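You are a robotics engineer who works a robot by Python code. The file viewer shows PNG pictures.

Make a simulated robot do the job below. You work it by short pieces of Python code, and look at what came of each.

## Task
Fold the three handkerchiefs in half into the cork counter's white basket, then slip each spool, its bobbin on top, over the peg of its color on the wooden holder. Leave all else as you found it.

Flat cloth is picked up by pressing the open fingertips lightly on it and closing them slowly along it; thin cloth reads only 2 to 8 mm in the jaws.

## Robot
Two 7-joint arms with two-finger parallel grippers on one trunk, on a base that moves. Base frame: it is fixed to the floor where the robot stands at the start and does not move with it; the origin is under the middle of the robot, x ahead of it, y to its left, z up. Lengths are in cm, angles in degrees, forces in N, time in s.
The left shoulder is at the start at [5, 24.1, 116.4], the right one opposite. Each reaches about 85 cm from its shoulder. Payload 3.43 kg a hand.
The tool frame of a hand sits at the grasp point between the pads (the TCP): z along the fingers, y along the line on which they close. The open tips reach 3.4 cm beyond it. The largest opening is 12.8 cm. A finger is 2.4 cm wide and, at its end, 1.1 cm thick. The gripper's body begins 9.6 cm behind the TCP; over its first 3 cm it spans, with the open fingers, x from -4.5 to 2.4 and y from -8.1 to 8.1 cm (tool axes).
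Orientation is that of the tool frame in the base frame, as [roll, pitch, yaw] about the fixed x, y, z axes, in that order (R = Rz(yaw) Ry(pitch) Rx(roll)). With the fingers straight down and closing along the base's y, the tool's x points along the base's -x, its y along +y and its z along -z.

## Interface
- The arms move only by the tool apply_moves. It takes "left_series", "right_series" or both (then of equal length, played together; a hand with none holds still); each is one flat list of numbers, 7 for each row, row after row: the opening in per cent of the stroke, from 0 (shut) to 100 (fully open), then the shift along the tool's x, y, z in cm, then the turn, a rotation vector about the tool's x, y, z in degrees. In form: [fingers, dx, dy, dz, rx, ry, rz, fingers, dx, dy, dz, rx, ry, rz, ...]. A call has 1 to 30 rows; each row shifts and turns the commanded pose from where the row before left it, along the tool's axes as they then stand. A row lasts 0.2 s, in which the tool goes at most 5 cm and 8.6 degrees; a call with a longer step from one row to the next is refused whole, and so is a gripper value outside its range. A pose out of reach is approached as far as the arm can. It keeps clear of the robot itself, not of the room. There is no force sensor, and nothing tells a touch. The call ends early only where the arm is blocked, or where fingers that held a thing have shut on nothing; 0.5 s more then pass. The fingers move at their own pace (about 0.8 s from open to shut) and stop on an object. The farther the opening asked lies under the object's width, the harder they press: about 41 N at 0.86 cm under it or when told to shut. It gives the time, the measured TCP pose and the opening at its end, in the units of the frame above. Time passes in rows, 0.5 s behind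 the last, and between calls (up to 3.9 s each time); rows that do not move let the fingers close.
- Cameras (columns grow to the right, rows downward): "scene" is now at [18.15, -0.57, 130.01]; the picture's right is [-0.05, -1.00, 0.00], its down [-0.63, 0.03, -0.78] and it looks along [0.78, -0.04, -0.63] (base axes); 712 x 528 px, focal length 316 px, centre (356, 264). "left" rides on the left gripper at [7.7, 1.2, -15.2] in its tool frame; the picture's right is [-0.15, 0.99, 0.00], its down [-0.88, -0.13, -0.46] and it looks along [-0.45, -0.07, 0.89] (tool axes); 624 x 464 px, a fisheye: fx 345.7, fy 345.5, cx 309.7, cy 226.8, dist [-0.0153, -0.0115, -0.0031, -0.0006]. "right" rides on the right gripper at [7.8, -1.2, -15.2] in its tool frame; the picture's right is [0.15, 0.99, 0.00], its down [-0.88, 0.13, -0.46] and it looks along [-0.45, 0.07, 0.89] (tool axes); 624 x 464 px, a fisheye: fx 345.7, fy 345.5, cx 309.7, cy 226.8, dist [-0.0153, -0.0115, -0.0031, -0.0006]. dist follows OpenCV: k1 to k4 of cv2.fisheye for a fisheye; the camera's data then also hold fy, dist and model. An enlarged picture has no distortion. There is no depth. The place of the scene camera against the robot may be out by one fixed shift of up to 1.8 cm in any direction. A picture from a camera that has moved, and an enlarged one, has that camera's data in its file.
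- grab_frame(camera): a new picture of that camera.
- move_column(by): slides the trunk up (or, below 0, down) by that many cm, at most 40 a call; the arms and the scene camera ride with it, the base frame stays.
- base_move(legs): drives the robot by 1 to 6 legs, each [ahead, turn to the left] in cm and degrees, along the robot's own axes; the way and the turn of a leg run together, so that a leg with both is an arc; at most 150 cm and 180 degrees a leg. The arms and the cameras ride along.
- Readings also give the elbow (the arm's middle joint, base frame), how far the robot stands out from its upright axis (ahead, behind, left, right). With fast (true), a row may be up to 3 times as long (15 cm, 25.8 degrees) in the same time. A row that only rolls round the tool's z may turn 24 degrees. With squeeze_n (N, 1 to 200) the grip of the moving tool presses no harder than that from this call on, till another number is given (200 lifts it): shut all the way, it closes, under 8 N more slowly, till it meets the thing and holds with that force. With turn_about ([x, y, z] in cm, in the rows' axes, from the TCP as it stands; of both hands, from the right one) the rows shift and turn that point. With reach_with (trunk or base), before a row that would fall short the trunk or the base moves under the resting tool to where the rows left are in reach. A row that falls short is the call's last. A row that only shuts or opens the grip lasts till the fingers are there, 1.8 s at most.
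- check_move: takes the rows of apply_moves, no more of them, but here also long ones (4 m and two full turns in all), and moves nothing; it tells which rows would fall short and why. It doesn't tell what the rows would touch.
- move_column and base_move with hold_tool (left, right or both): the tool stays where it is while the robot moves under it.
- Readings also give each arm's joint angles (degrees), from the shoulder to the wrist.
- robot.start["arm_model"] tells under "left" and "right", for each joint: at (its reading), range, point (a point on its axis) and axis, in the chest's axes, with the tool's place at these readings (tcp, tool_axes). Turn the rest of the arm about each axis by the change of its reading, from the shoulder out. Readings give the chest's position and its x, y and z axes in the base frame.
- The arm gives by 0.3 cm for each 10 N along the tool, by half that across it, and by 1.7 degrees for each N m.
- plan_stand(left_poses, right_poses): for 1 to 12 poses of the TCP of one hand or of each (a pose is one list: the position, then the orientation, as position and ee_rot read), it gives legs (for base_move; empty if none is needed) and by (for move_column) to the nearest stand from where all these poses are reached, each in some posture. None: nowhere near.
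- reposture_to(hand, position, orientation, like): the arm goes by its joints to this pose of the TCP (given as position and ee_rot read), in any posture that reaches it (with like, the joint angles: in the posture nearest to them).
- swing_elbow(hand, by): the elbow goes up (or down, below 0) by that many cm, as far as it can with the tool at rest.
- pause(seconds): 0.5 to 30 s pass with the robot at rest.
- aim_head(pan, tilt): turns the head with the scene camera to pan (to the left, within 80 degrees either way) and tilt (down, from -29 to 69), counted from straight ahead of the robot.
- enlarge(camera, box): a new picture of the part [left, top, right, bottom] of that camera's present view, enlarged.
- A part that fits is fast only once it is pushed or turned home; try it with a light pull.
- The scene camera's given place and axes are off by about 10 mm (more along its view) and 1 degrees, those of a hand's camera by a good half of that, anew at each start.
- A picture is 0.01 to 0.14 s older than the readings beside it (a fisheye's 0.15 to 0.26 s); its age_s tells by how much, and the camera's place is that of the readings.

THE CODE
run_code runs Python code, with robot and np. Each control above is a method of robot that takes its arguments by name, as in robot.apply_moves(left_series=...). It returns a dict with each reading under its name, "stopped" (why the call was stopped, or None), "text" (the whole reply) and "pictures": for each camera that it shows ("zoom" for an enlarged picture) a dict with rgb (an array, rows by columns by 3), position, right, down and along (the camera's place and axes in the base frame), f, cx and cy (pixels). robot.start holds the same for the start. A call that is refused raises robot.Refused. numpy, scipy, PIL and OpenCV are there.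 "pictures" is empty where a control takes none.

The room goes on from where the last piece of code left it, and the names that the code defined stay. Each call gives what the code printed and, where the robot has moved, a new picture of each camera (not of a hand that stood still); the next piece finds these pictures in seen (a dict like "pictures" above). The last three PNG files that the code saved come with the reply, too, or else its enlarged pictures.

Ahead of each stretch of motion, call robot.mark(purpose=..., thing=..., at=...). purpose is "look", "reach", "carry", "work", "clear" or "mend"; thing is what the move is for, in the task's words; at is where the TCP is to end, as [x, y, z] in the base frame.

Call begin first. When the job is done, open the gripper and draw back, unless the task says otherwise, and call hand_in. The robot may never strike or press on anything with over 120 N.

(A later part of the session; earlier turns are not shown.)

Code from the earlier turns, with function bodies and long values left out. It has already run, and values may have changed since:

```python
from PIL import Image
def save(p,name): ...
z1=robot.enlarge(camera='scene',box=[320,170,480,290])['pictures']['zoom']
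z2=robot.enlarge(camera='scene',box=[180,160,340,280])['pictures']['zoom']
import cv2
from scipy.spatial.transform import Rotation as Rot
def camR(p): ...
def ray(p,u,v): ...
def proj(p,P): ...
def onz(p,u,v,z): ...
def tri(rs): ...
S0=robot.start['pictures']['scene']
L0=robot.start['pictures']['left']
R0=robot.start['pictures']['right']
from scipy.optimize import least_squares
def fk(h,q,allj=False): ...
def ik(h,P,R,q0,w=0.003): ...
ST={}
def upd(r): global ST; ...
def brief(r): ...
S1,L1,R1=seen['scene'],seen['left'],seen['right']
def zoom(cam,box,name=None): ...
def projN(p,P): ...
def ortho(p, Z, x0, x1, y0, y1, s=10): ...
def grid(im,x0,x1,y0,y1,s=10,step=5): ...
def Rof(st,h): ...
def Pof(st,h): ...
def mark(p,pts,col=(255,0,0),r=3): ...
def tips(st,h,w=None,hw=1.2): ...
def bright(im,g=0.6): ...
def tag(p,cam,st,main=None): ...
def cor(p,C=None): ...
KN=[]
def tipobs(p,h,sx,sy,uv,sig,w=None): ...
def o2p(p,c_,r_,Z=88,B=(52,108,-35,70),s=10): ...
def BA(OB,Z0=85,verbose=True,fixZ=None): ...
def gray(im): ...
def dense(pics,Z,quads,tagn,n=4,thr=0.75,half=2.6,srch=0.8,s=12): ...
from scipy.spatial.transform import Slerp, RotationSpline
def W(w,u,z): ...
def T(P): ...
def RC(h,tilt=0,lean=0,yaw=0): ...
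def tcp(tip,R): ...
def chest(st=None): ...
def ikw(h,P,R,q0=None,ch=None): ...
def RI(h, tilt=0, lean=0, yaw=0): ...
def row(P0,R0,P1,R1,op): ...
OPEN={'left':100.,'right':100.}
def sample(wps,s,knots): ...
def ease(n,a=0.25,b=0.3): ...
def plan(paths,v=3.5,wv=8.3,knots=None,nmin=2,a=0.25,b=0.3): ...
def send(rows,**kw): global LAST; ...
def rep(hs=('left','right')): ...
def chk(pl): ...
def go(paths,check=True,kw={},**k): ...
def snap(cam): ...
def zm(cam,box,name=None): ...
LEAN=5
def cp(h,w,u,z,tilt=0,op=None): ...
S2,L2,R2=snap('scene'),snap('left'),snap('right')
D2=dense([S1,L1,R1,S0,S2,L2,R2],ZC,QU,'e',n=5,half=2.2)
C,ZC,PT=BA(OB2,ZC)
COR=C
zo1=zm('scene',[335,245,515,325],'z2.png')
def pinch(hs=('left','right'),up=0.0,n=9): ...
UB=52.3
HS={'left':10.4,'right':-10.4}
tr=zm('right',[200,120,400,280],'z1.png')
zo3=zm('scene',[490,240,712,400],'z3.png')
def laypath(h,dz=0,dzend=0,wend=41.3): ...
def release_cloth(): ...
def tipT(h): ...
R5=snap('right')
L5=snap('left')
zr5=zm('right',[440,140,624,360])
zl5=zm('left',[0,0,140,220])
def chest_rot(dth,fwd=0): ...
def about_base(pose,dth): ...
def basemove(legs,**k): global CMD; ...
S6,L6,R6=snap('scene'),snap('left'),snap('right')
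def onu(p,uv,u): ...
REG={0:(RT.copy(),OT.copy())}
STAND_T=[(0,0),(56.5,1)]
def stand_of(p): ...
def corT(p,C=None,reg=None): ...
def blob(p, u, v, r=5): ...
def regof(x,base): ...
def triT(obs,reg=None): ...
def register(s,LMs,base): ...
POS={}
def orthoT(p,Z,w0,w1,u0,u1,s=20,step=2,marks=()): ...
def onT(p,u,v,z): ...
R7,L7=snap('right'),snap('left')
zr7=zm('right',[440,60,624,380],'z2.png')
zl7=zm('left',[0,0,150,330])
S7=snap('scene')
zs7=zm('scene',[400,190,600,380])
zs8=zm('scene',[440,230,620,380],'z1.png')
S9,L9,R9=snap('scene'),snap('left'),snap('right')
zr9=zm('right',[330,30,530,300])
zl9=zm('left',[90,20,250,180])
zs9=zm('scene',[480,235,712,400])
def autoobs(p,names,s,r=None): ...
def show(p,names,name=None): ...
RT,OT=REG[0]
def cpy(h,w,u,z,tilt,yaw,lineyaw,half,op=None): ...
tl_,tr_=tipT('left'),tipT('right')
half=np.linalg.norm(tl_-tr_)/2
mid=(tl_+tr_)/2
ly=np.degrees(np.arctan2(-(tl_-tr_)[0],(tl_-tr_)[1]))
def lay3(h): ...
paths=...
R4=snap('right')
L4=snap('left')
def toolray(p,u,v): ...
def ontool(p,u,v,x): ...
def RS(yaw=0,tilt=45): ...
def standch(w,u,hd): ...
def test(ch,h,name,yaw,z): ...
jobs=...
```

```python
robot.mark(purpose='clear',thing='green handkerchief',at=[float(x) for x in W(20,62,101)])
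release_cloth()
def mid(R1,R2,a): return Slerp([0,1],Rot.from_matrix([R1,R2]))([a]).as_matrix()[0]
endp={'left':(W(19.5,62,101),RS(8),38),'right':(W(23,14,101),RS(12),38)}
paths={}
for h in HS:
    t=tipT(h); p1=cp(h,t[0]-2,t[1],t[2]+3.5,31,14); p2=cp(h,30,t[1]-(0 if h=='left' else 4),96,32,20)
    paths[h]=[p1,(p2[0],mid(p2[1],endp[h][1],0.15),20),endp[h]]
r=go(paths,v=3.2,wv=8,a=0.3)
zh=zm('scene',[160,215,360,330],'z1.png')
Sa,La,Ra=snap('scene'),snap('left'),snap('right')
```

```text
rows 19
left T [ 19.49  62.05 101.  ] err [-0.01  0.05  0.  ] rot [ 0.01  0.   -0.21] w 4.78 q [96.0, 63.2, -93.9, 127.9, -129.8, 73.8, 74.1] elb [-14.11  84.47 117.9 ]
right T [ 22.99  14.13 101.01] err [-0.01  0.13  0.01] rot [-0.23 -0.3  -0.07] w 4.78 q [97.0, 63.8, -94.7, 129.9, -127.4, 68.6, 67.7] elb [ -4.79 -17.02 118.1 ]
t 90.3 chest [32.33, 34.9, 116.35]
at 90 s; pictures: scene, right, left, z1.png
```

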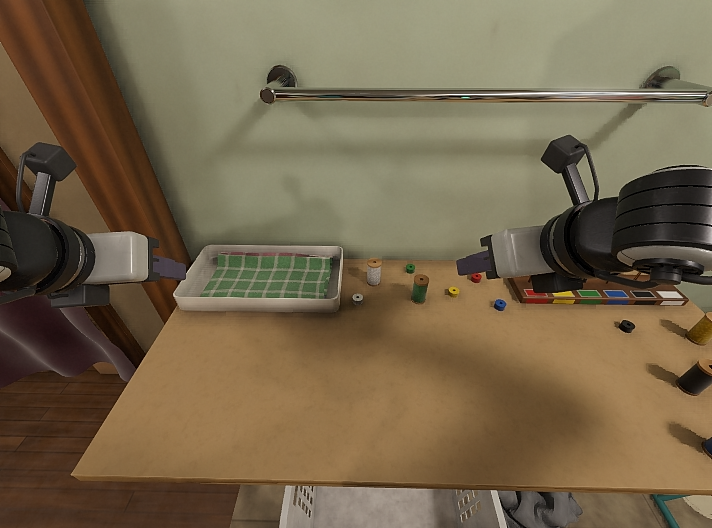

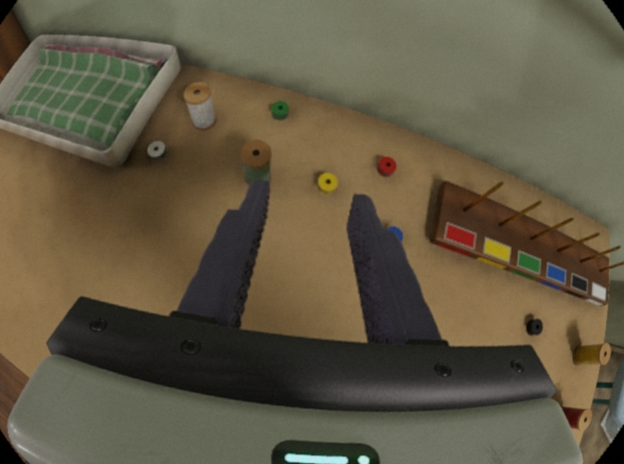

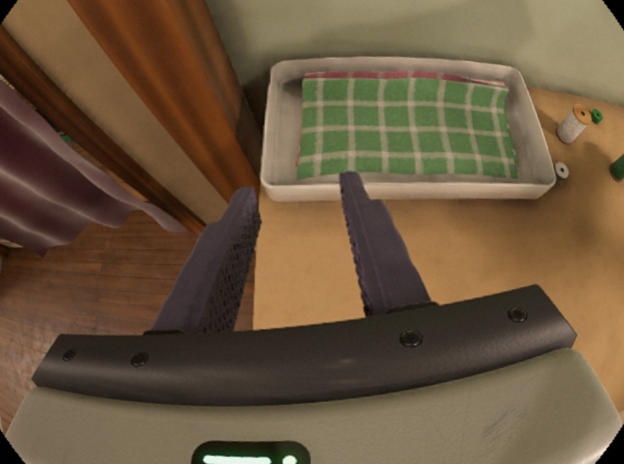

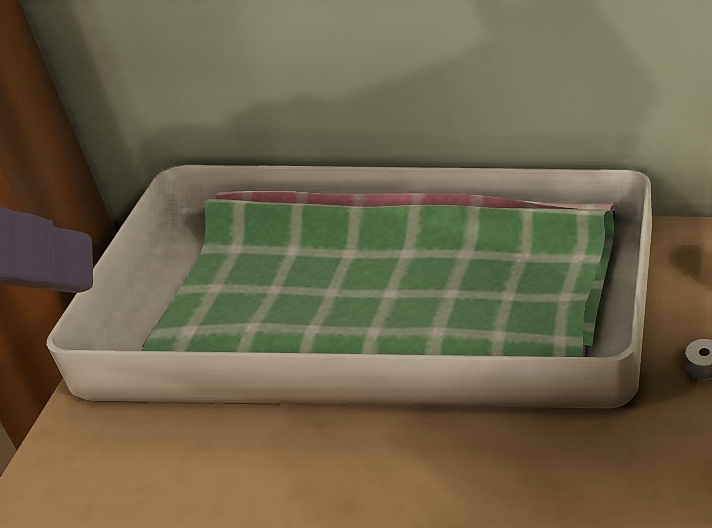

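```python
za1=zm('right',[40,25,200,170],'z1.png'); za2=zm('left',[280,40,540,200],'z2.png'); za3=zm('scene',[300,240,350,305],'z3.png')
zra=zm('right',[130,60,420,260]); zrb=zm('right',[420,160,624,350]); zla=zm('left',[530,85,624,200])
```

```text
at 90 s; pictures: z1.png, z2.png, z3.png
```

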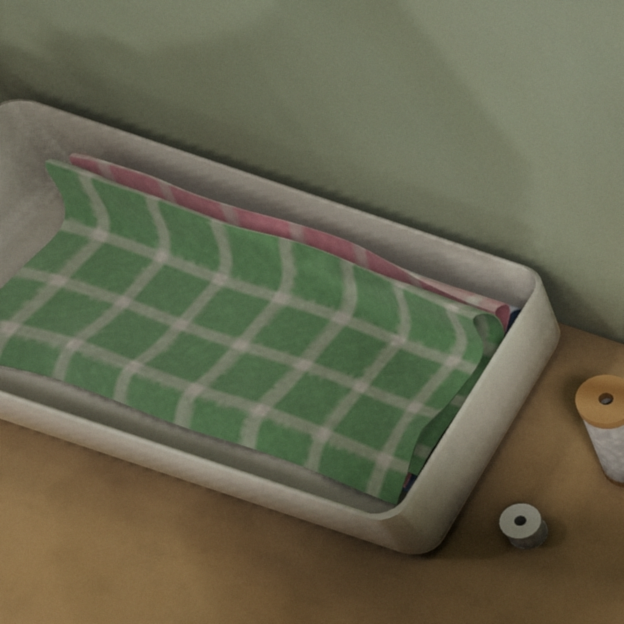

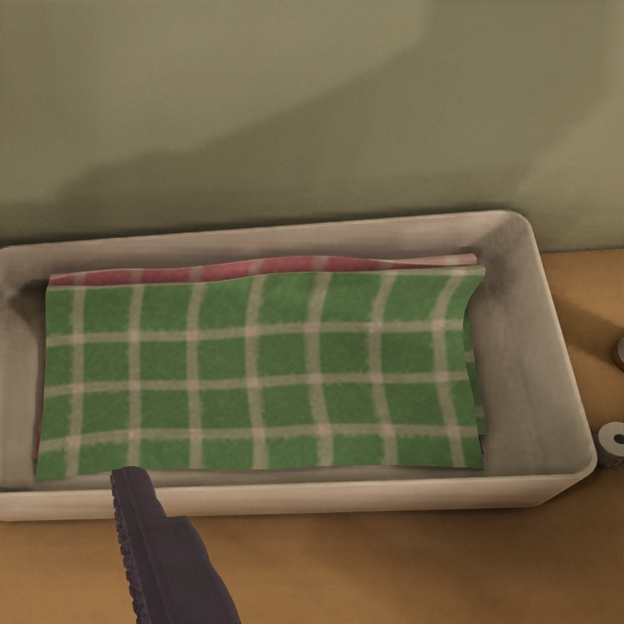

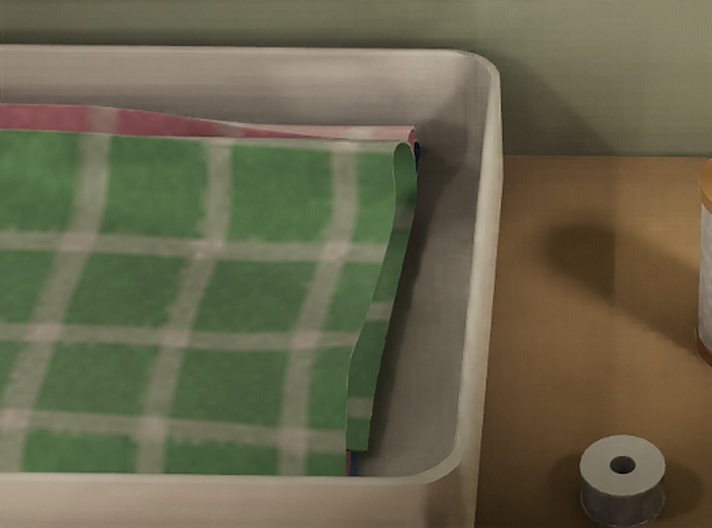

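```python
for n,a_,b_ in [('green fold L',(47,161),(46,287)),('green fold R',(478,316),(486,268)),('front R',(399,503),(483,469)),('pink fold L',(70,155),(49,275)),('pink fold R',(508,304),(475,255)),('x1 L',(103,238),(80,337)),('x1 R',(456,358),(439,325)),('x1 mid',(287,293),(254,332)),('x2 mid',(243,345),(253,382)),('x3 mid',(195,392),(256,433))]:
    print(n,*triT([(za1,*a_),(za2,*b_)]))
```

```text
green fold L [41.6  64.31 86.88] [0.04, 0.04]
green fold R [41.14 39.37 87.14] [0.1, 0.1]
front R [30.46 39.72 84.06] [0.12, 0.12]
pink fold L [42.77 64.2  86.54] [0.07, 0.07]
pink fold R [43.18 39.08 86.14] [0.01, 0.01]
x1 L [39.83 62.35 84.4 ] [0.03, 0.03]
x1 R [39.59 40.95 84.73] [0.1, 0.1]
x1 mid [40.09 51.55 84.34] [0.24, 0.24]
x2 mid [36.27 51.85 84.29] [0.04, 0.04]
x3 mid [32.57 51.98 84.6 ] [0.01, 0.01]
at 90 s; pictures: none, as the robot has not moved
```

```python
def corner(w,u,z,yaw=0,tilt=48,op=100):
    R=RS(yaw,tilt); return (W(w,u,z)-R@np.array([-1.2,0,3.4]),R,op)
robot.mark(purpose='work',thing='folded handkerchiefs',at=[float(x) for x in corner(41.9,52,85.2)[0]])
r=go({'left':[corner(35.5,53,92.5,1),corner(39,52,88.3),corner(41,52,86.3),corner(41.9,52,85.2)]},knots=[0,3,4.2,5.6,6.8],v=3.2,b=0.3)
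zz1=zm('right',[40,25,200,170],'z1.png')
robot.mark(purpose='clear',thing='folded handkerchiefs',at=[float(x) for x in W(22,58,100)])
r=go({'left':[corner(41.3,52,87.5),corner(37,53,92.5,1,47,85),(W(21,59,100),RS(8),38)]},knots=[0,1.2,2.5,6],v=3.2)
za1=zm('right',[40,25,200,170],'z2.png'); za2=zm('left',[220,20,500,200],'z3.png')
```

```text
rows 15
left T [40.14 52.12 88.52] err [-0.04  0.12  0.15] rot [0.13 0.   0.07] w 12.76 q [79.8, 25.5, -96.3, 72.8, -139.4, 47.4, 64.8] elb [ -0.11  70.5  111.1 ]
t 93.4 chest [32.28, 34.89, 116.44]
rows 12
left T [20.98 59.08 99.99] err [-0.02  0.08 -0.01] rot [ 0.1  0.1 -0. ] w 4.76 q [92.4, 56.3, -92.5, 125.2, -132.9, 76.2, 77.5] elb [-10.8   82.72 117.2 ]
t 96.8 chest [32.32, 34.9, 116.51]
at 97 s; pictures: scene, left, z1.png, z2.png, z3.png
```

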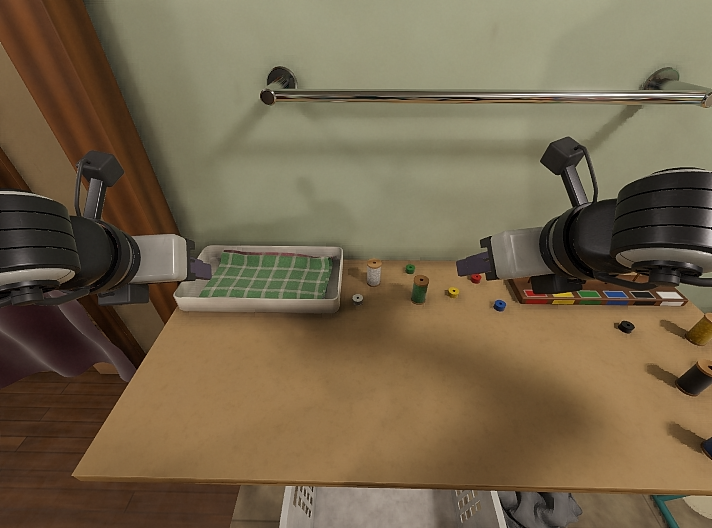

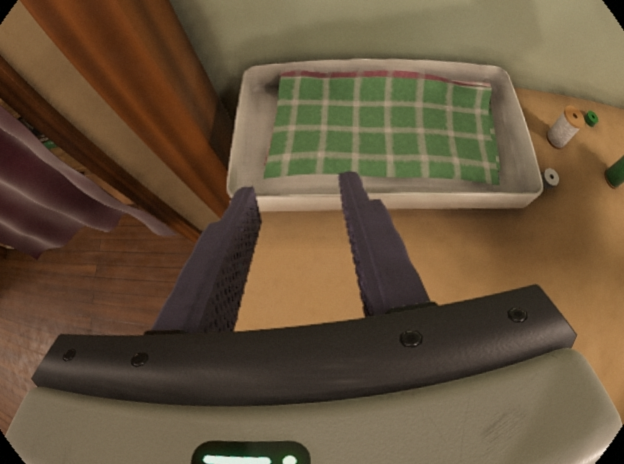

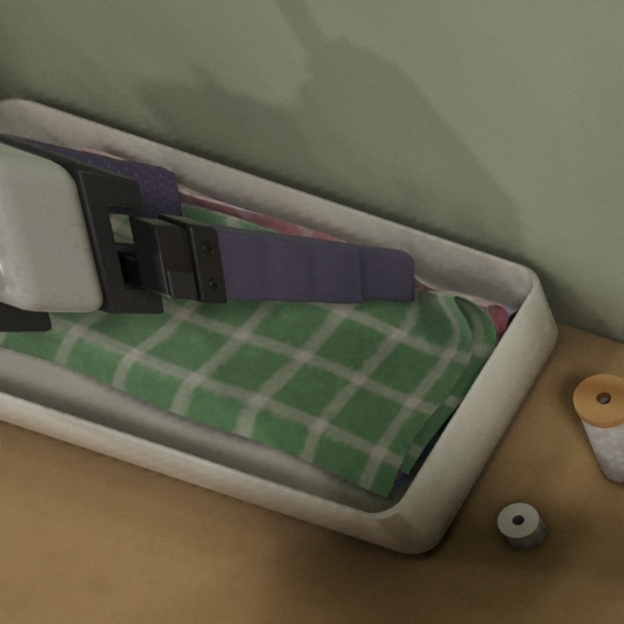

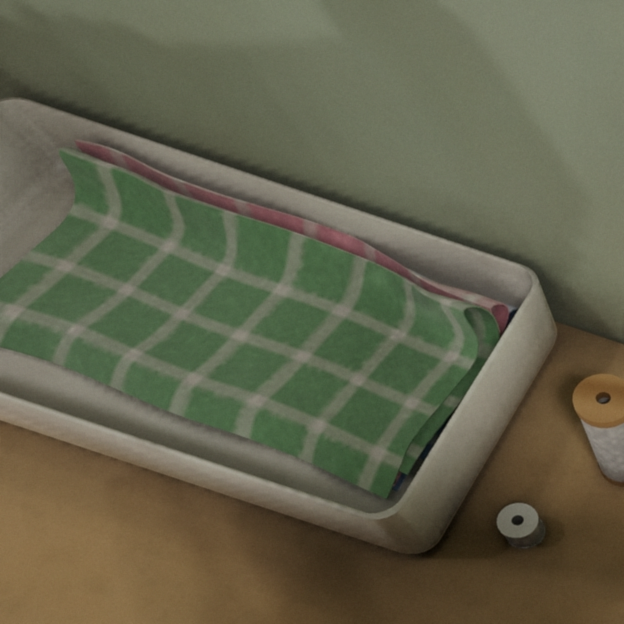

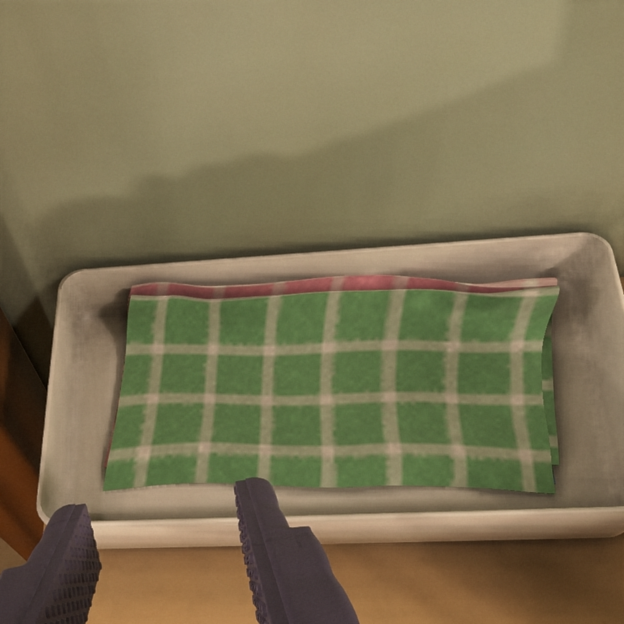

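```python
for n,a_,b_ in [('green fold L',(59,150),(129,297)),('green fold R',(468,308),(560,287)),('front R',(388,497),(555,492)),('pink fold L',(76,140),(131,286)),('pink fold R',(507,304),(557,279)),('x1 L',(110,223),(156,349)),('x1 R',(456,359),(517,347)),('x1 mid',(287,286),(328,347)),('x2 mid',(243,334),(326,399)),('x3 mid',(193,380),(327,452))]:
    print(n,*triT([(za1,*a_),(za2,*b_)]))
zb1=zm('right',[125,45,185,105],'z1.png'); zb2=zm('left',[255,55,325,125],'z2.png'); zb3=zm('scene',[305,240,350,285],'z3.png')
```

```text
green fold L [42.23 63.68 87.25] [0.06, 0.06]
green fold R [41.05 39.71 87.53] [0.06, 0.06]
front R [30.46 40.15 84.38] [0.1, 0.1]
pink fold L [43.3  63.66 87.05] [0.0, 0.0]
pink fold R [42.96 38.97 86.26] [0.07, 0.07]
x1 L [40.72 62.39 84.53] [0.03, 0.03]
x1 R [39.61 40.97 84.68] [0.04, 0.04]
x1 mid [40.54 51.75 84.42] [0.16, 0.16]
x2 mid [36.77 52.04 84.43] [0.09, 0.09]
x3 mid [33.   52.2  84.79] [0.07, 0.07]
at 97 s; pictures: z1.png, z2.png, z3.png
```

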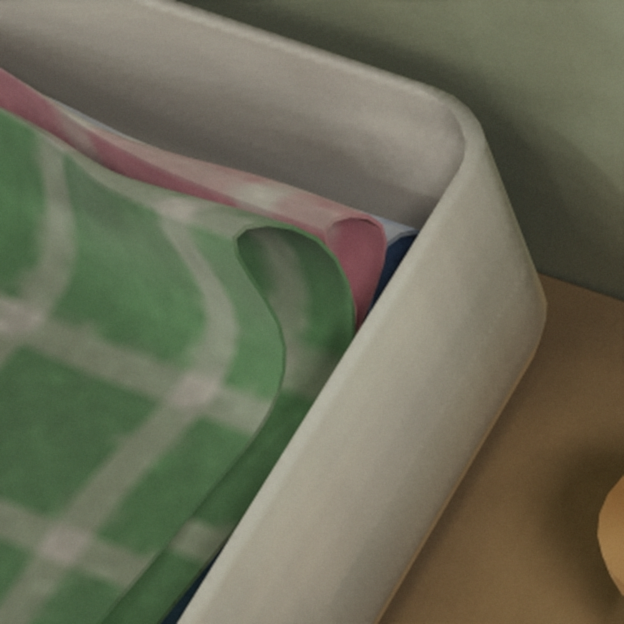

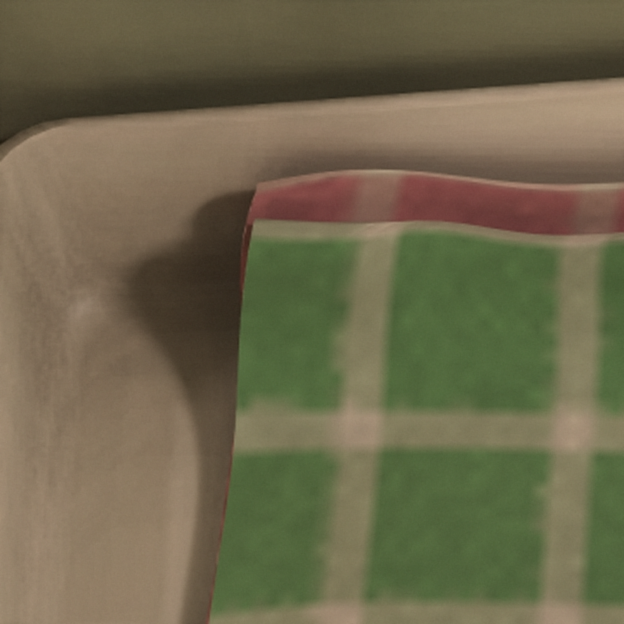

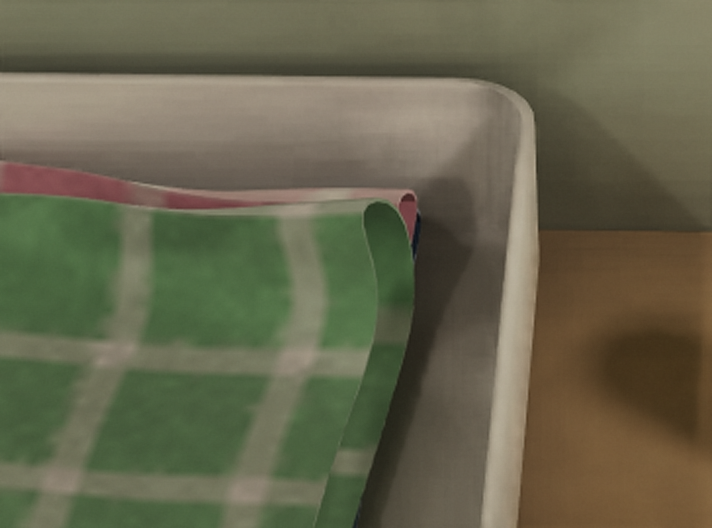

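```python
import time
robot.mark(purpose='reach',thing='spools',at=[float(x) for x in W(14.7,-25,88)])
r=basemove([[0,82],[-38,0],[0,-97]]); rep()
print(r['text'][-400:])
```

```text
base T [-31.03  -6.83 116.25] heading -9.173212718044258 t 107.0
left T [25.1   6.68 99.97] err [0. 0. 0.] rot [0. 0. 0.] w 4.76 q [94.7, 56.3, -94.6, 125.2, -132.1, 75.3, 78.0] elb [  0.25  37.55 117.7 ]
right T [ 15.68 -37.36 101.  ] err [0. 0. 0.] rot [0. 0. 0.] w 4.78 q [96.8, 63.9, -94.5, 130.0, -127.8, 68.7, 67.8] elb [-19.08 -60.51 117.91]
t 107.0 chest [27.01, -3.44, 116.25]
-8.6]
right_width: 4.78
right_joint angles: [96.8, 63.9, -94.5, 130.0, -127.8, 68.7, 67.8]
right_elbow: [33.1, -58.1, 117.91]
trunk travel left (down, up): [-33.4, 6.7]
robot x, y, heading: [27.15, -3.25, -15.3]
stands out: [57.0, 28.0, 55.0, 57.0]
chest position: [27.01, -3.44, 116.25]
chest axes: [[0.9642, -0.2651, 0.0], [0.2651, 0.9642, -0.0001], [0.0, 0.0001, 1.0]]
head pan, tilt: [-2.9, 38.9]
at 107 s; pictures: scene, right, left
```

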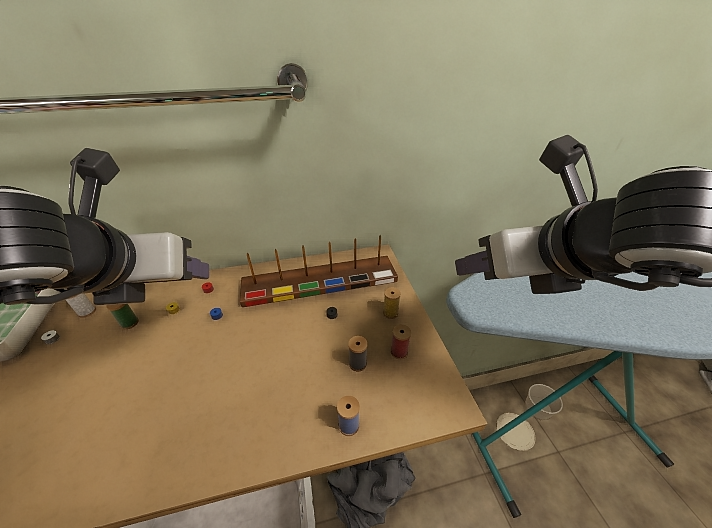

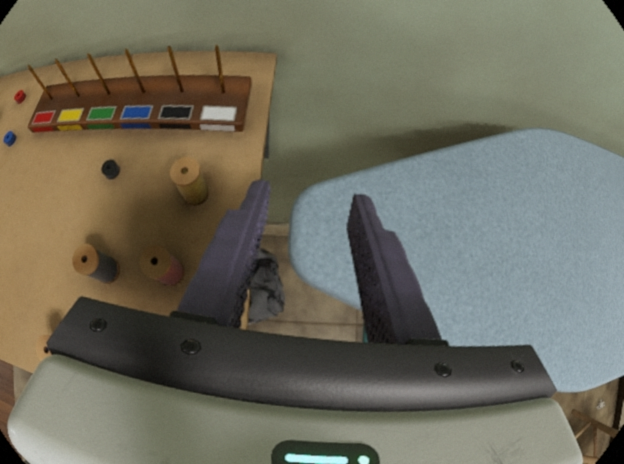

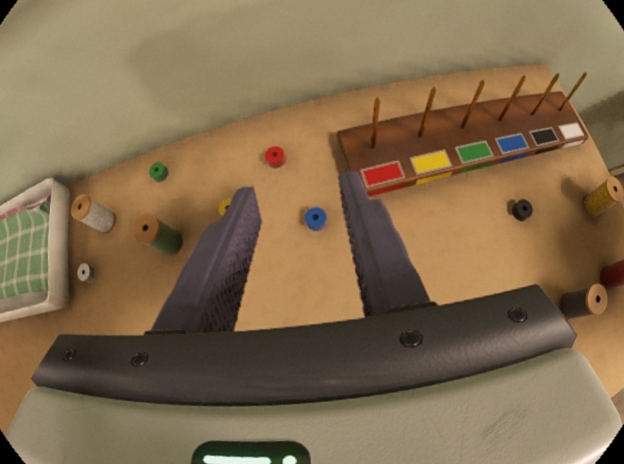

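```python
STAND_T.append((105,3)); REG[3]=REG[0]; STAND=3
Sb,Lb,Rb=snap('scene'),snap('left'),snap('right')
sb1=zm('scene',[235,225,405,325]); sb2=zm('scene',[300,275,440,445]); sb3=zm('scene',[30,270,240,355])
lb1=zm('left',[335,60,600,230]); lb2=zm('left',[60,130,340,290]); lb3=zm('left',[490,160,624,330])
rb1=zm('right',[0,35,260,160]); rb2=zm('right',[30,140,230,370])
show(sb1,POS,'z1.png');show(lb1,POS,'z2.png');show(rb1,POS,'z3.png');
```

```text
at 107 s; pictures: z1.png, z2.png, z3.png
```

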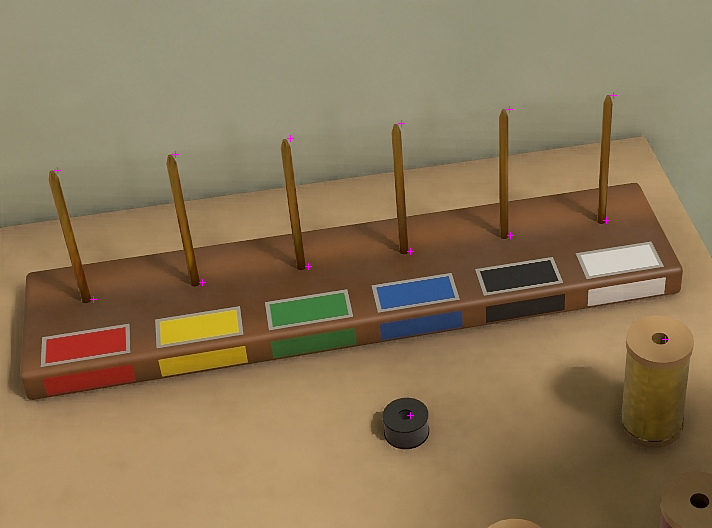

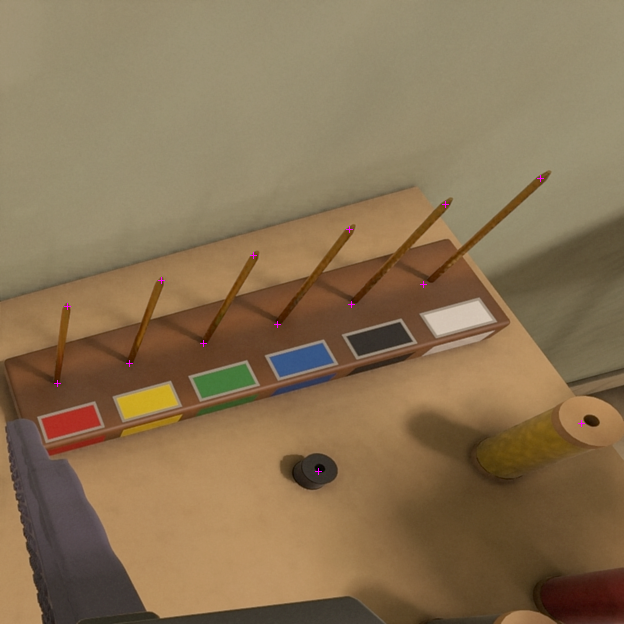

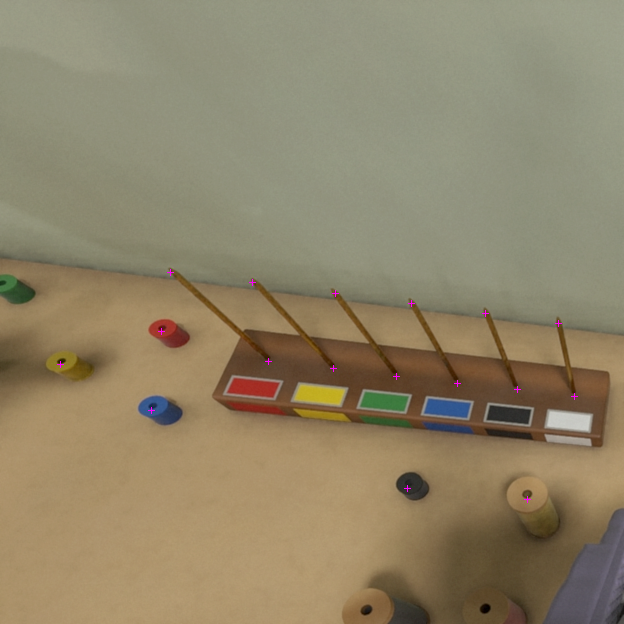

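```python
from scipy import ndimage as ndi
def patch(cam,rgb,P,e1,e2,h1,h2,s):
    a=np.arange(-int(h1*s),int(h1*s)+1)/s; b=np.arange(-int(h2*s),int(h2*s)+1)/s
    X=P+a[None,:,None]*e1+b[:,None,None]*e2; uv=projN(cam,X).astype('float32')
    return cv2.remap(np.asarray(rgb).astype('uint8'),uv[...,0],uv[...,1],cv2.INTER_CUBIC,borderMode=cv2.BORDER_REPLICATE)
def parab(m,i,j):
    dx=0.5*(m[i,j-1]-m[i,j+1])/(m[i,j-1]-2*m[i,j]+m[i,j+1]) if 0<j<m.shape[1]-1 else 0
    dy=0.5*(m[i-1,j]-m[i+1,j])/(m[i-1,j]-2*m[i,j]+m[i+1,j]) if 0<i<m.shape[0]-1 else 0
    return i+dy,j+dx
def findhole(p,P,r,srch=0.6,s=40,cam=None):
    cam=cam or corT(p); e1=np.array([0,-1.,0]); e2=np.array([-1.,0,0]); H=srch+r+0.3
    im=patch(cam,p['rgb'],np.array(P),e1,e2,H,H,s); g=np.log(im.astype('float32').mean(2)+8)
    k=int((r+0.2)*s); Y,X=np.mgrid[-k:k+1,-k:k+1]/s; d=np.hypot(X,Y)-r; K=(d*np.exp(-d**2/(2*0.06**2))).astype('float32')
    K[K>0]/=K[K>0].sum(); K[K<0]/=-K[K<0].sum()
    # per-sector responses, square-rooted so that a weak side counts too
    ang=np.arctan2(Y,X); m=0
    for a in np.arange(8)*np.pi/4:
        w_=np.clip(np.cos(ang-a),0,1)**4; Ks=(K*w_).astype('float32'); Ks[Ks>0]/=Ks[Ks>0].sum(); Ks[Ks<0]/=-Ks[Ks<0].sum()
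        x=cv2.matchTemplate(g,Ks,cv2.TM_CCORR); m=m+np.sign(x)*np.sqrt(np.abs(x)+0.01)/8
    i,j=np.unravel_index(m.argmax(),m.shape); sc=m[i,j]; i,j=parab(m,i,j); c=(m.shape[0]-1)/2
    Q=np.array(P)+(j-c)/s*e1+(i-c)/s*e2
    v=bright(im,0.7).copy(); cv2.circle(v,(int(round((j+k)*8)),int(round((i+k)*8))),int(r*s*8),(255,0,255),1,cv2.LINE_AA,3)
    return proj(cam,Q),float(sc),v,Q
def findtip(p,P,srch=0.6,s=40,cam=None):
    cam=cam or corT(p); d=np.array(P)-cam['position']; e1=np.cross(d,[0,0,1.]); e1/=np.linalg.norm(e1); e2=np.array([0,0,-1.])
    im=patch(cam,p['rgb'],np.array(P)+0.6*e2,e1,e2,srch+0.6,srch+1.2,s); f=im.astype('float32')+4
    g=cv2.GaussianBlur((f[...,0]-f[...,2])/(f[...,0]+f[...,2]),(0,0),1)
    ky=int(1.1*s);kx=int(0.55*s); Y,X=np.mgrid[-ky:ky+1,-kx:kx+1]/s; y=Y+0.6
    Tm=cv2.GaussianBlur(((np.abs(X)<np.minimum(0.22,0.06+y*0.35))&(y>0)).astype('float32'),(0,0),1.2)
    m=cv2.matchTemplate(g,Tm,cv2.TM_CCOEFF_NORMED); i,j=np.unravel_index(m.argmax(),m.shape); sc=m[i,j]; i,j=parab(m,i,j)
    Q=np.array(P)+(j-(m.shape[1]-1)/2)/s*e1+(i-(m.shape[0]-1)/2)/s*e2
    v=bright(im,0.7).copy(); cv2.drawMarker(v,(int(round(j+kx)),int(round(i+ky-0.6*s))),(255,0,255),cv2.MARKER_CROSS,7,1)
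    return proj(cam,Q),float(sc),v,Q
def montage(ims,name,w=1200):
    rows=[];cur=[];x=0;h=max(i.shape[0] for i in ims)
    for im in ims:
        im=np.pad(im,((0,h-im.shape[0]+2),(0,2),(0,0)))
        if x+im.shape[1]>w: rows.append(cur);cur=[];x=0
        cur.append(im);x+=im.shape[1]
    rows.append(cur); rows=[np.hstack(r) for r in rows]
    Image.fromarray(np.vstack([np.pad(r,((0,0),(0,w-r.shape[1]),(0,0))) for r in rows])).save(name)
def lab(v,t): v=v.copy(); cv2.putText(v,t,(1,10),0,0.36,(255,255,255),1); return v
COLS=['red','yellow','green','blue','black','white']
PICS=dict(z1=z1,z2=z2,zo1=zo1,zo3=zo3,zr5=zr5,zl5=zl5,zr7=zr7,zl7=zl7,zs7=zs7,zs8=zs8,zr9=zr9,zl9=zl9,zs9=zs9,zra=zra,zrb=zrb,zla=zla,sb1=sb1,sb2=sb2,sb3=sb3,lb1=lb1,lb2=lb2,lb3=lb3,rb1=rb1,rb2=rb2)
for c in COLS: POS['sp_'+c][2]=88.85; POS['bo_'+c][2]=84.7
def detect(pics,names,srch=0.6):
    out=[];ims=[]
    for pn,p in pics.items():
        for n in names:
            uv=proj(corT(p),POS[n]); hh,ww=p['rgb'].shape[:2]
            if not(14<uv[0]<ww-14 and 14<uv[1]<hh-14): continue
            if n[:2]=='pg': u,sc,v,Q=findtip(p,POS[n],srch)
            else: u,sc,v,Q=findhole(p,POS[n],0.36 if n[0]=='s' else 0.3,srch)
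            ims.append(lab(v,f'{len(out)} {pn} {sc:.2f}')); out.append((n,p,u,sc))
    return out,ims
HO,ims=detect(PICS,[a+c for a in('sp_','bo_') for c in COLS]); montage(ims,'z1.png')
TI,ims=detect(PICS,['pg_'+c for c in COLS]); montage(ims,'z2.png')
```

```text
at 107 s; pictures: z1.png, z2.png
```

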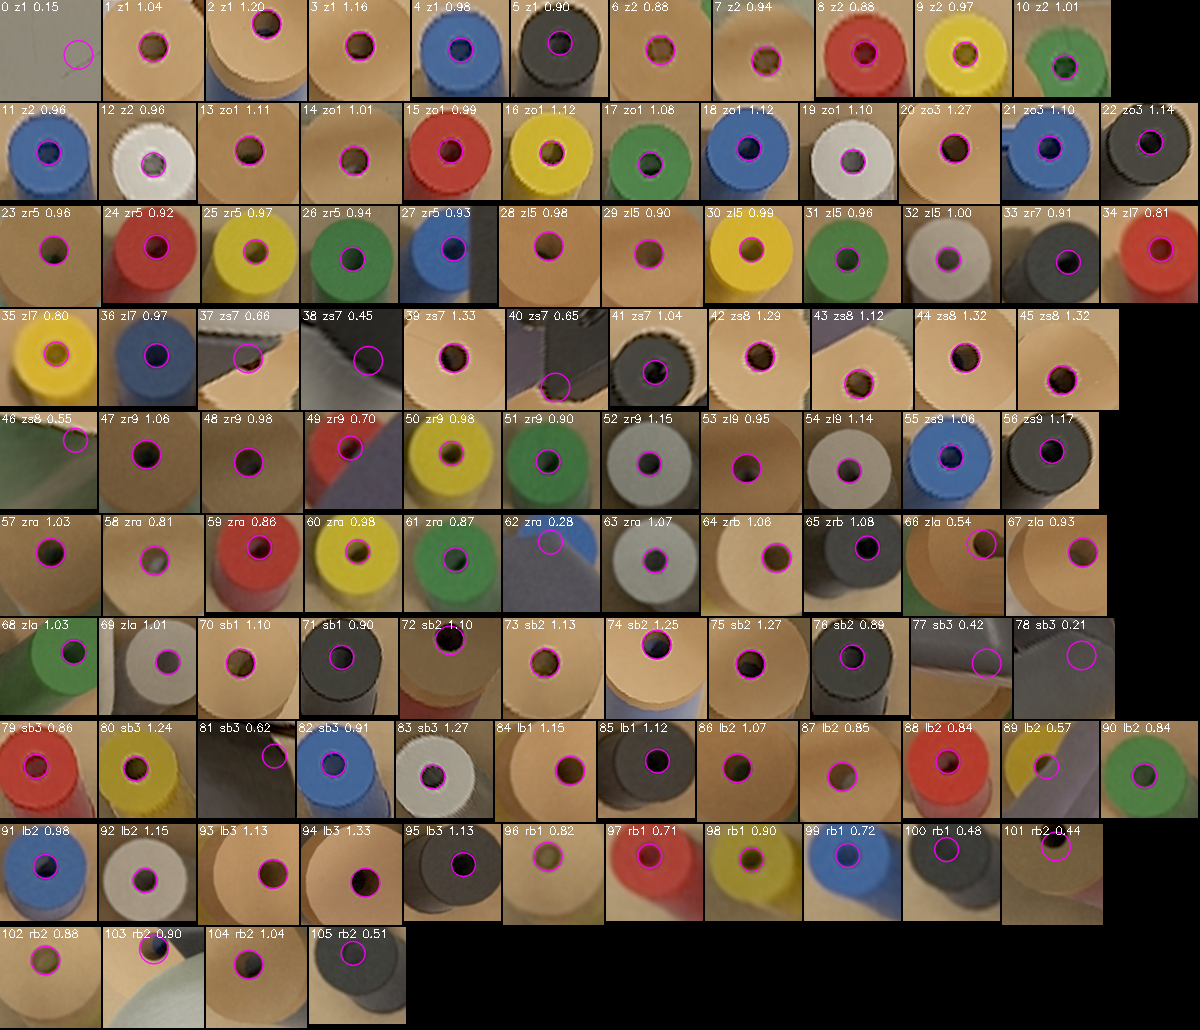

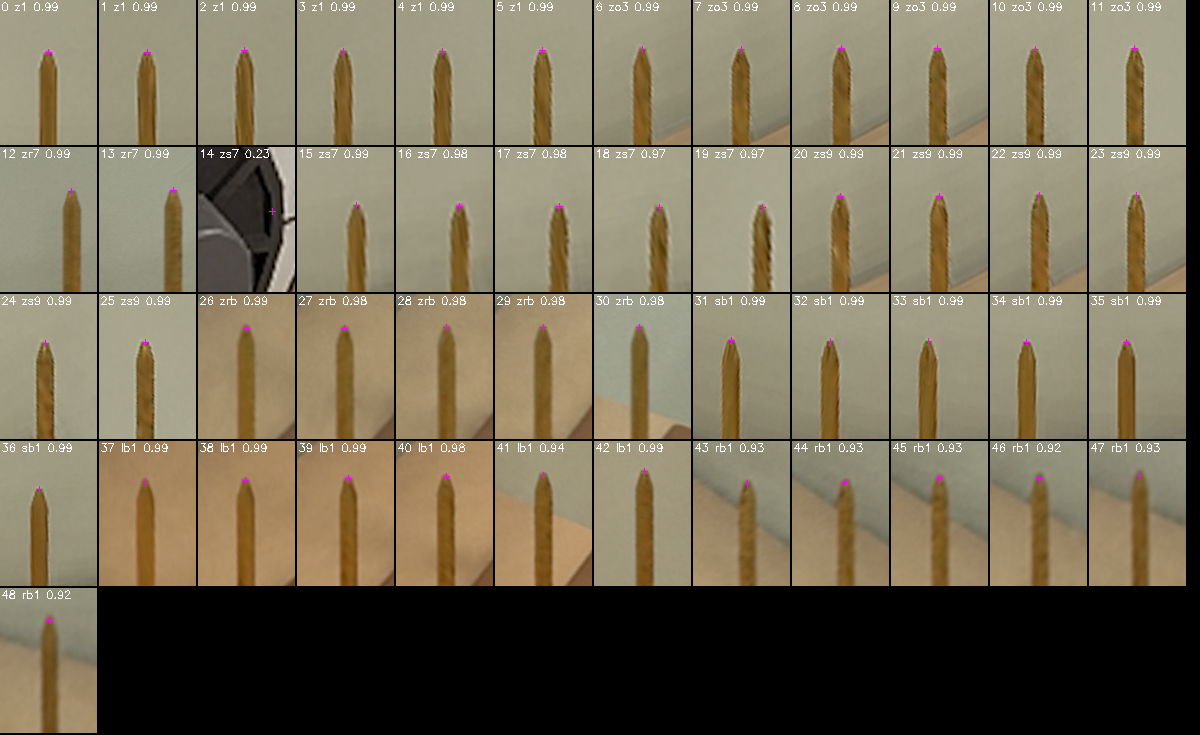

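```python
STAND_T=[(-1,-1),(5,0),(56.5,1),(74.5,2),(105,3)]
for s in(-1,0,1,2,3): REG[s]=(RT.copy(),OT.copy())
REG0=(RT.copy(),OT.copy())
bad={0,37,38,40,46,49,62,66,77,78,81,89,101,103,100,105}
OBS=[(n,p,u) for i,(n,p,u,sc) in enumerate(HO) if i not in bad]+[(n,p,u) for i,(n,p,u,sc) in enumerate(TI) if i!=14]
# fingertip views at the narrower opening
lt=zm('left',[225,150,385,270]); rt=zm('right',[230,160,390,280])
Image.fromarray(np.hstack([bright(mark(cor(lt),tips(ST,'left',hw=1.17))),bright(mark(cor(rt),tips(ST,'right',hw=1.17)))])).save('z1.png')
CL=[(n,p,uv) for n,v in D2.items() for p,uv,s in v]
DP={}
def skey(p): return (p['cam'],round(p['st']['clock'],1) if p['cam']!='scene' else (stand_of(p),tuple(np.round(p['position'],3))))
def camfull(p,C,reg,dp):
    q=cor(p,C); R_,O_=reg[stand_of(p)]; d=dp.get(skey(p),np.zeros(6)); dR=Rot.from_rotvec(np.radians(d[3:])).as_matrix()
    q['position']=R_.T@(q['position']-O_)+d[:3]
    if p['cam']!='scene':  # wrist noise turns about the wrist
        piv=R_.T@(Pof(p['st'],p['cam'])-O_); q['position']=piv+dR@(q['position']-piv)
    for k in('right','down','along'): q[k]=dR@R_.T@q[k]
    return q
from scipy.sparse import lil_matrix
def BA2(OBS,CL,verbose=True):
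    global COR,REG,DP,ZCL,HW,GAP
    names=sorted({n for n,_,_ in OBS}); cn=sorted({n for n,_,_ in CL})
    keys=sorted({skey(p) for _,p,_ in OBS+CL},key=str); stands=[s for s in REG if s!=STAND]
    c0={}
    for n,p,uv in CL: c0.setdefault(n,onT(p,*uv,ZC)[:2])
    x0=np.r_[COR['scene'],COR['left'],COR['right'],ZC,1.17,0.1,np.zeros(3*len(stands)),np.zeros(6*len(keys)),np.array([POS[n] for n in names]).ravel(),np.array([c0[n] for n in cn]).ravel()]
    i1=21;i2=i1+3*len(stands);i3=i2+6*len(keys);i4=i3+3*len(names)
    grp={}
    for n,p,uv in OBS: g=grp.setdefault(id(p),[p,[],[],[]]); g[1].append(names.index(n));g[2].append(uv);g[3].append(0.015)
    for n,p,uv in CL: g=grp.setdefault(id(p),[p,[],[],[]]); g[1].append(len(names)+cn.index(n));g[2].append(uv);g[3].append(0.07)
    def un(x):
        C={c:x[6*i:6*i+6] for i,c in enumerate(('scene','left','right'))}; reg={STAND:REG[STAND]}
        for k,s in enumerate(stands):
            v=x[i1+3*k:i1+3*k+3]; Rz=Rot.from_euler('z',v[2],degrees=True).as_matrix(); reg[s]=(Rz@REG0[0],REG0[1]+np.array([v[0],v[1],0]))
        dp={k:x[i2+6*i:i2+6*i+6] for i,k in enumerate(keys)}
        P=np.vstack([x[i3:i4].reshape(-1,3),np.c_[x[i4:].reshape(-1,2),np.full(len(cn),x[18])]])
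        return C,reg,dp,P
    grpidx=[[i for i,n in enumerate(names) if n.startswith(a)] for a in('sp_','bo_','pg_')]
    def f(x):
        C,reg,dp,P=un(x); r=[]
        for p,i,uv,s in grp.values():
            q=camfull(p,C,reg,dp); dist=np.linalg.norm(P[i]-q['position'],axis=1)
            sg=np.hypot(np.array(s)/dist*p['f'],0.5)
            r.append(((projN(q,P[i])-np.array(uv))/sg[:,None]).ravel())
        for p,h,sx,y,uv,s in KN:
            r.append((proj(cor(p,C),Pof(p['st'],h)+Rof(p['st'],h)@np.array([sx*x[19],y+np.sign(y)*x[20]/2,3.4]))-uv)/(s*1.5))
        r.append(C['scene']/np.array([1,1,1.2,1,1,1]));r.append(C['left']/0.5);r.append(C['right']/0.5);r.append([(x[19]-1.2)/0.05,(x[20]-0.1)/0.1])
        r.append(x[i1:i2]/0.5)
        for k in keys: r.append(dp[k]/(np.array([.05,.05,.05,.14,.14,.14]) if k[0]!='scene' else np.array([.03,.03,.03,.06,.06,.06])))
        for g in grpidx: r.append((P[g,2]-P[g,2].mean())/0.01)
        return np.concatenate(r)
    s=least_squares(f,x0,loss='soft_l1',max_nfev=12)
    C,reg,dp,P=un(s.x); sd=np.sqrt(np.diag(np.linalg.inv(s.jac.T@s.jac)))
    COR={k:v.copy() for k,v in C.items()};REG=reg;DP=dp;ZCL,HW,GAP=s.x[18:21]
    for i,n in enumerate(names): POS[n]=P[i].copy()
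    if verbose:
        print(C,'\nsd',sd[:21],'\nZ,hw,gap',s.x[18:21],'rms',np.sqrt(np.mean(s.fun**2)),'\nstands',s.x[i1:i2].reshape(-1,3))
        for i,n in enumerate(names): print(n,P[i],sd[i3+3*i:i3+3*i+3])
        print({k:dp[k] for k in keys if k[0]!='scene'})
t0=time.time(); BA2(OBS,CL); print(time.time()-t0)
```

```text
{'scene': array([ 0.92,  1.28, -0.36, -0.34,  0.47,  0.47]), 'left': array([-0.5 ,  0.42,  0.32, -0.41,  0.25,  0.31]), 'right': array([ 0.28,  0.  ,  0.05,  0.21,  0.04, -0.13])} 
sd [0.06 0.09 0.09 0.07 0.07 0.06 0.06 0.04 0.09 0.09 0.1  0.1  0.06 0.04 0.1  0.09 0.1  0.09 0.1  0.03 0.07] 
Z,hw,gap [83.71  1.17  0.05] rms 0.9941989310614306 
stands [[-0.02 -0.05 -0.02]
 [ 0.11  0.02  0.01]
 [ 0.04 -0.05  0.02]
 [ 0.03 -0.04 -0.01]]
bo_black [ 26.03 -15.56  84.7 ] [0.07 0.08 0.1 ]
bo_blue [30.69  5.69 84.69] [0.07 0.09 0.1 ]
bo_green [41.29 22.01 84.66] [0.09 0.11 0.11]
bo_red [38.56  8.23 84.7 ] [0.08 0.1  0.1 ]
bo_white [31.44 33.39 84.68] [0.09 0.11 0.1 ]
bo_yellow [33.99 13.97 84.69] [0.08 0.1  0.1 ]
pg_black [ 36.5  -22.44  93.14] [0.09 0.09 0.1 ]
pg_blue [ 36.47 -17.25  93.13] [0.08 0.09 0.1 ]
pg_green [ 36.43 -12.06  93.13] [0.08 0.09 0.1 ]
pg_red [36.3  -1.63 93.13] [0.08 0.09 0.1 ]
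pg_white [ 36.57 -27.65  93.14] [0.1  0.09 0.1 ]
pg_yellow [36.36 -6.84 93.13] [0.08 0.09 0.1 ]
sp_black [ 14.67 -17.96  88.92] [0.07 0.08 0.1 ]
sp_blue [  5.03 -14.38  88.92] [0.15 0.11 0.1 ]
sp_green [32.41 21.26 88.92] [0.08 0.1  0.1 ]
sp_red [ 14.77 -25.11  88.92] [0.73 0.27 0.1 ]
sp_white [37.35 30.18 88.91] [0.09 0.11 0.1 ]
sp_yellow [ 24.05 -26.55  88.92] [0.08 0.08 0.1 ]
{('left', 107.0): array([ 0.02, -0.09, -0.18,  0.07,  0.02, -0.03]), ('left', 11.6): array([ 0.03,  0.04,  0.05, -0.02, -0.02,  0.05]), ('left', 14.9): array([ 0.02, -0.05,  0.  , -0.01, -0.  , -0.  ]), ('left', 35.5): array([-0.01, -0.07,  0.01, -0.02, -0.02, -0.04]), ('left', 59.7): array([-0.01, -0.02, -0.03, -0.  ,  0.01, -0.01]), ('left', 75.4): array([ 0.08, -0.09,  0.04, -0.03, -0.04, -0.03]), ('left', 90.3): array([-0.05,  0.06, -0.1 ,  0.09,  0.05, -0.02]), ('right', 107.0): array([-0.15, -0.08, -0.07,  0.  ,  0.05,  0.05]), ('right', 11.6): array([-0.04, -0.  ,  0.03,  0.01,  0.02, -0.03]), ('right', 14.9): array([ 0.  , -0.02,  0.02, -0.  ,  0.  ,  0.01]), ('right', 35.5): array([ 0.02,  0.08,  0.01,  0.03, -0.01,  0.02]), ('right', 59.7): array([ 0.  ,  0.08, -0.07, -0.  ,  0.03,  0.03]), ('right', 75.4): array([-0.02, -0.02, -0.01, -0.  ,  0.01, -0.02]), ('right', 90.3): array([-0.06,  0.04, -0.1 ,  0.09,  0.04, -0.01])}
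6.909237384796143
at 107 s; pictures: z1.png
```

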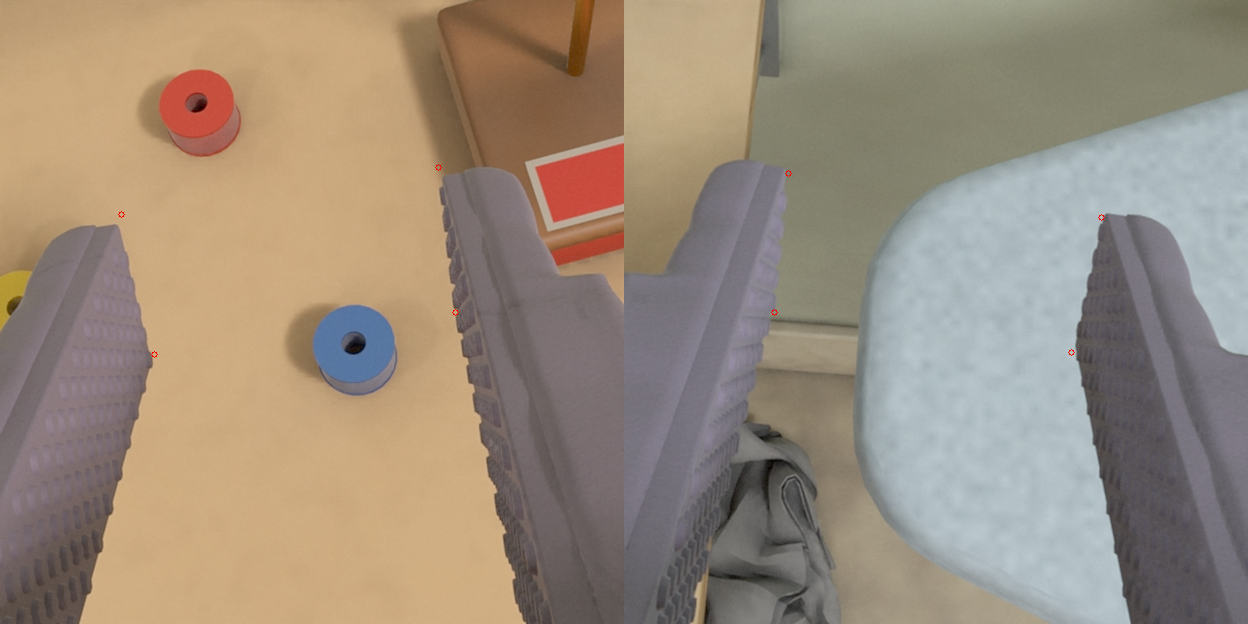

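```python
for nm,p in dict(L0=L0,L1=L1,L2=L2,L5=L5,L6=L6,L7=L7,L9=L9,La=La,Lb=Lb,R0=R0,R1=R1,R2=R2,R5=R5,R6=R6,R7=R7,R9=R9,Ra=Ra,Rb=Rb).items():
    h=p['cam'];R=Rof(p['st'],h); print(nm,np.array2string(R.T@(p['position']-Pof(p['st'],h)),precision=3),np.degrees(Rot.from_matrix(R.T@camR(p)).as_rotvec()),p['age_s'])
r_=robot.grab_frame(camera='left'); print({k:v for k,v in r_.items() if k not in('pictures','text')})
```

```text
L0 [  7.794   1.17  -15.164] [-20.03 -23.27  96.37] 0.218
L1 [  7.797   1.176 -15.164] [-20.01 -23.27  96.43] 0.232
L2 [  7.731   1.224 -15.175] [-20.   -23.33  96.41] 0.216
L5 [  7.739   1.201 -15.159] [-20.09 -23.3   96.39] 0.216
L6 [  7.708   1.198 -15.165] [-20.02 -23.25  96.46] 0.212
L7 [  7.746   1.209 -15.164] [-20.08 -23.31  96.39] 0.213
L9 [  7.643   1.168 -15.167] [-20.01 -23.26  96.37] 0.206
La [  7.677   1.128 -15.229] [-19.99 -23.2   96.38] 0.205
Lb [  7.683   1.162 -15.224] [-20.01 -23.27  96.38] 0.235
R0 [  7.7   -1.15 -15.18] [-22.41 -19.28  80.  ] 0.252
R1 [  7.7    -1.165 -15.2  ] [-22.43 -19.27  79.95] 0.233
R2 [  7.738  -1.083 -15.189] [-22.32 -19.21  80.04] 0.25
R5 [  7.749  -1.092 -15.196] [-22.3  -19.24  79.97] 0.251
R6 [  7.772  -1.104 -15.184] [-22.41 -19.25  80.01] 0.246
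R7 [  7.754  -1.112 -15.192] [-22.39 -19.22  79.98] 0.248
R9 [  7.834  -1.012 -15.159] [-22.37 -19.33  79.89] 0.24
Ra [  7.76   -1.127 -15.174] [-22.27 -19.21  79.98] 0.24
Rb [  7.784  -1.165 -15.162] [-22.4  -19.23  80.01] 0.236
{'stopped': None, 'taken': ''}
at 107 s; pictures: none, as the robot has not moved
```

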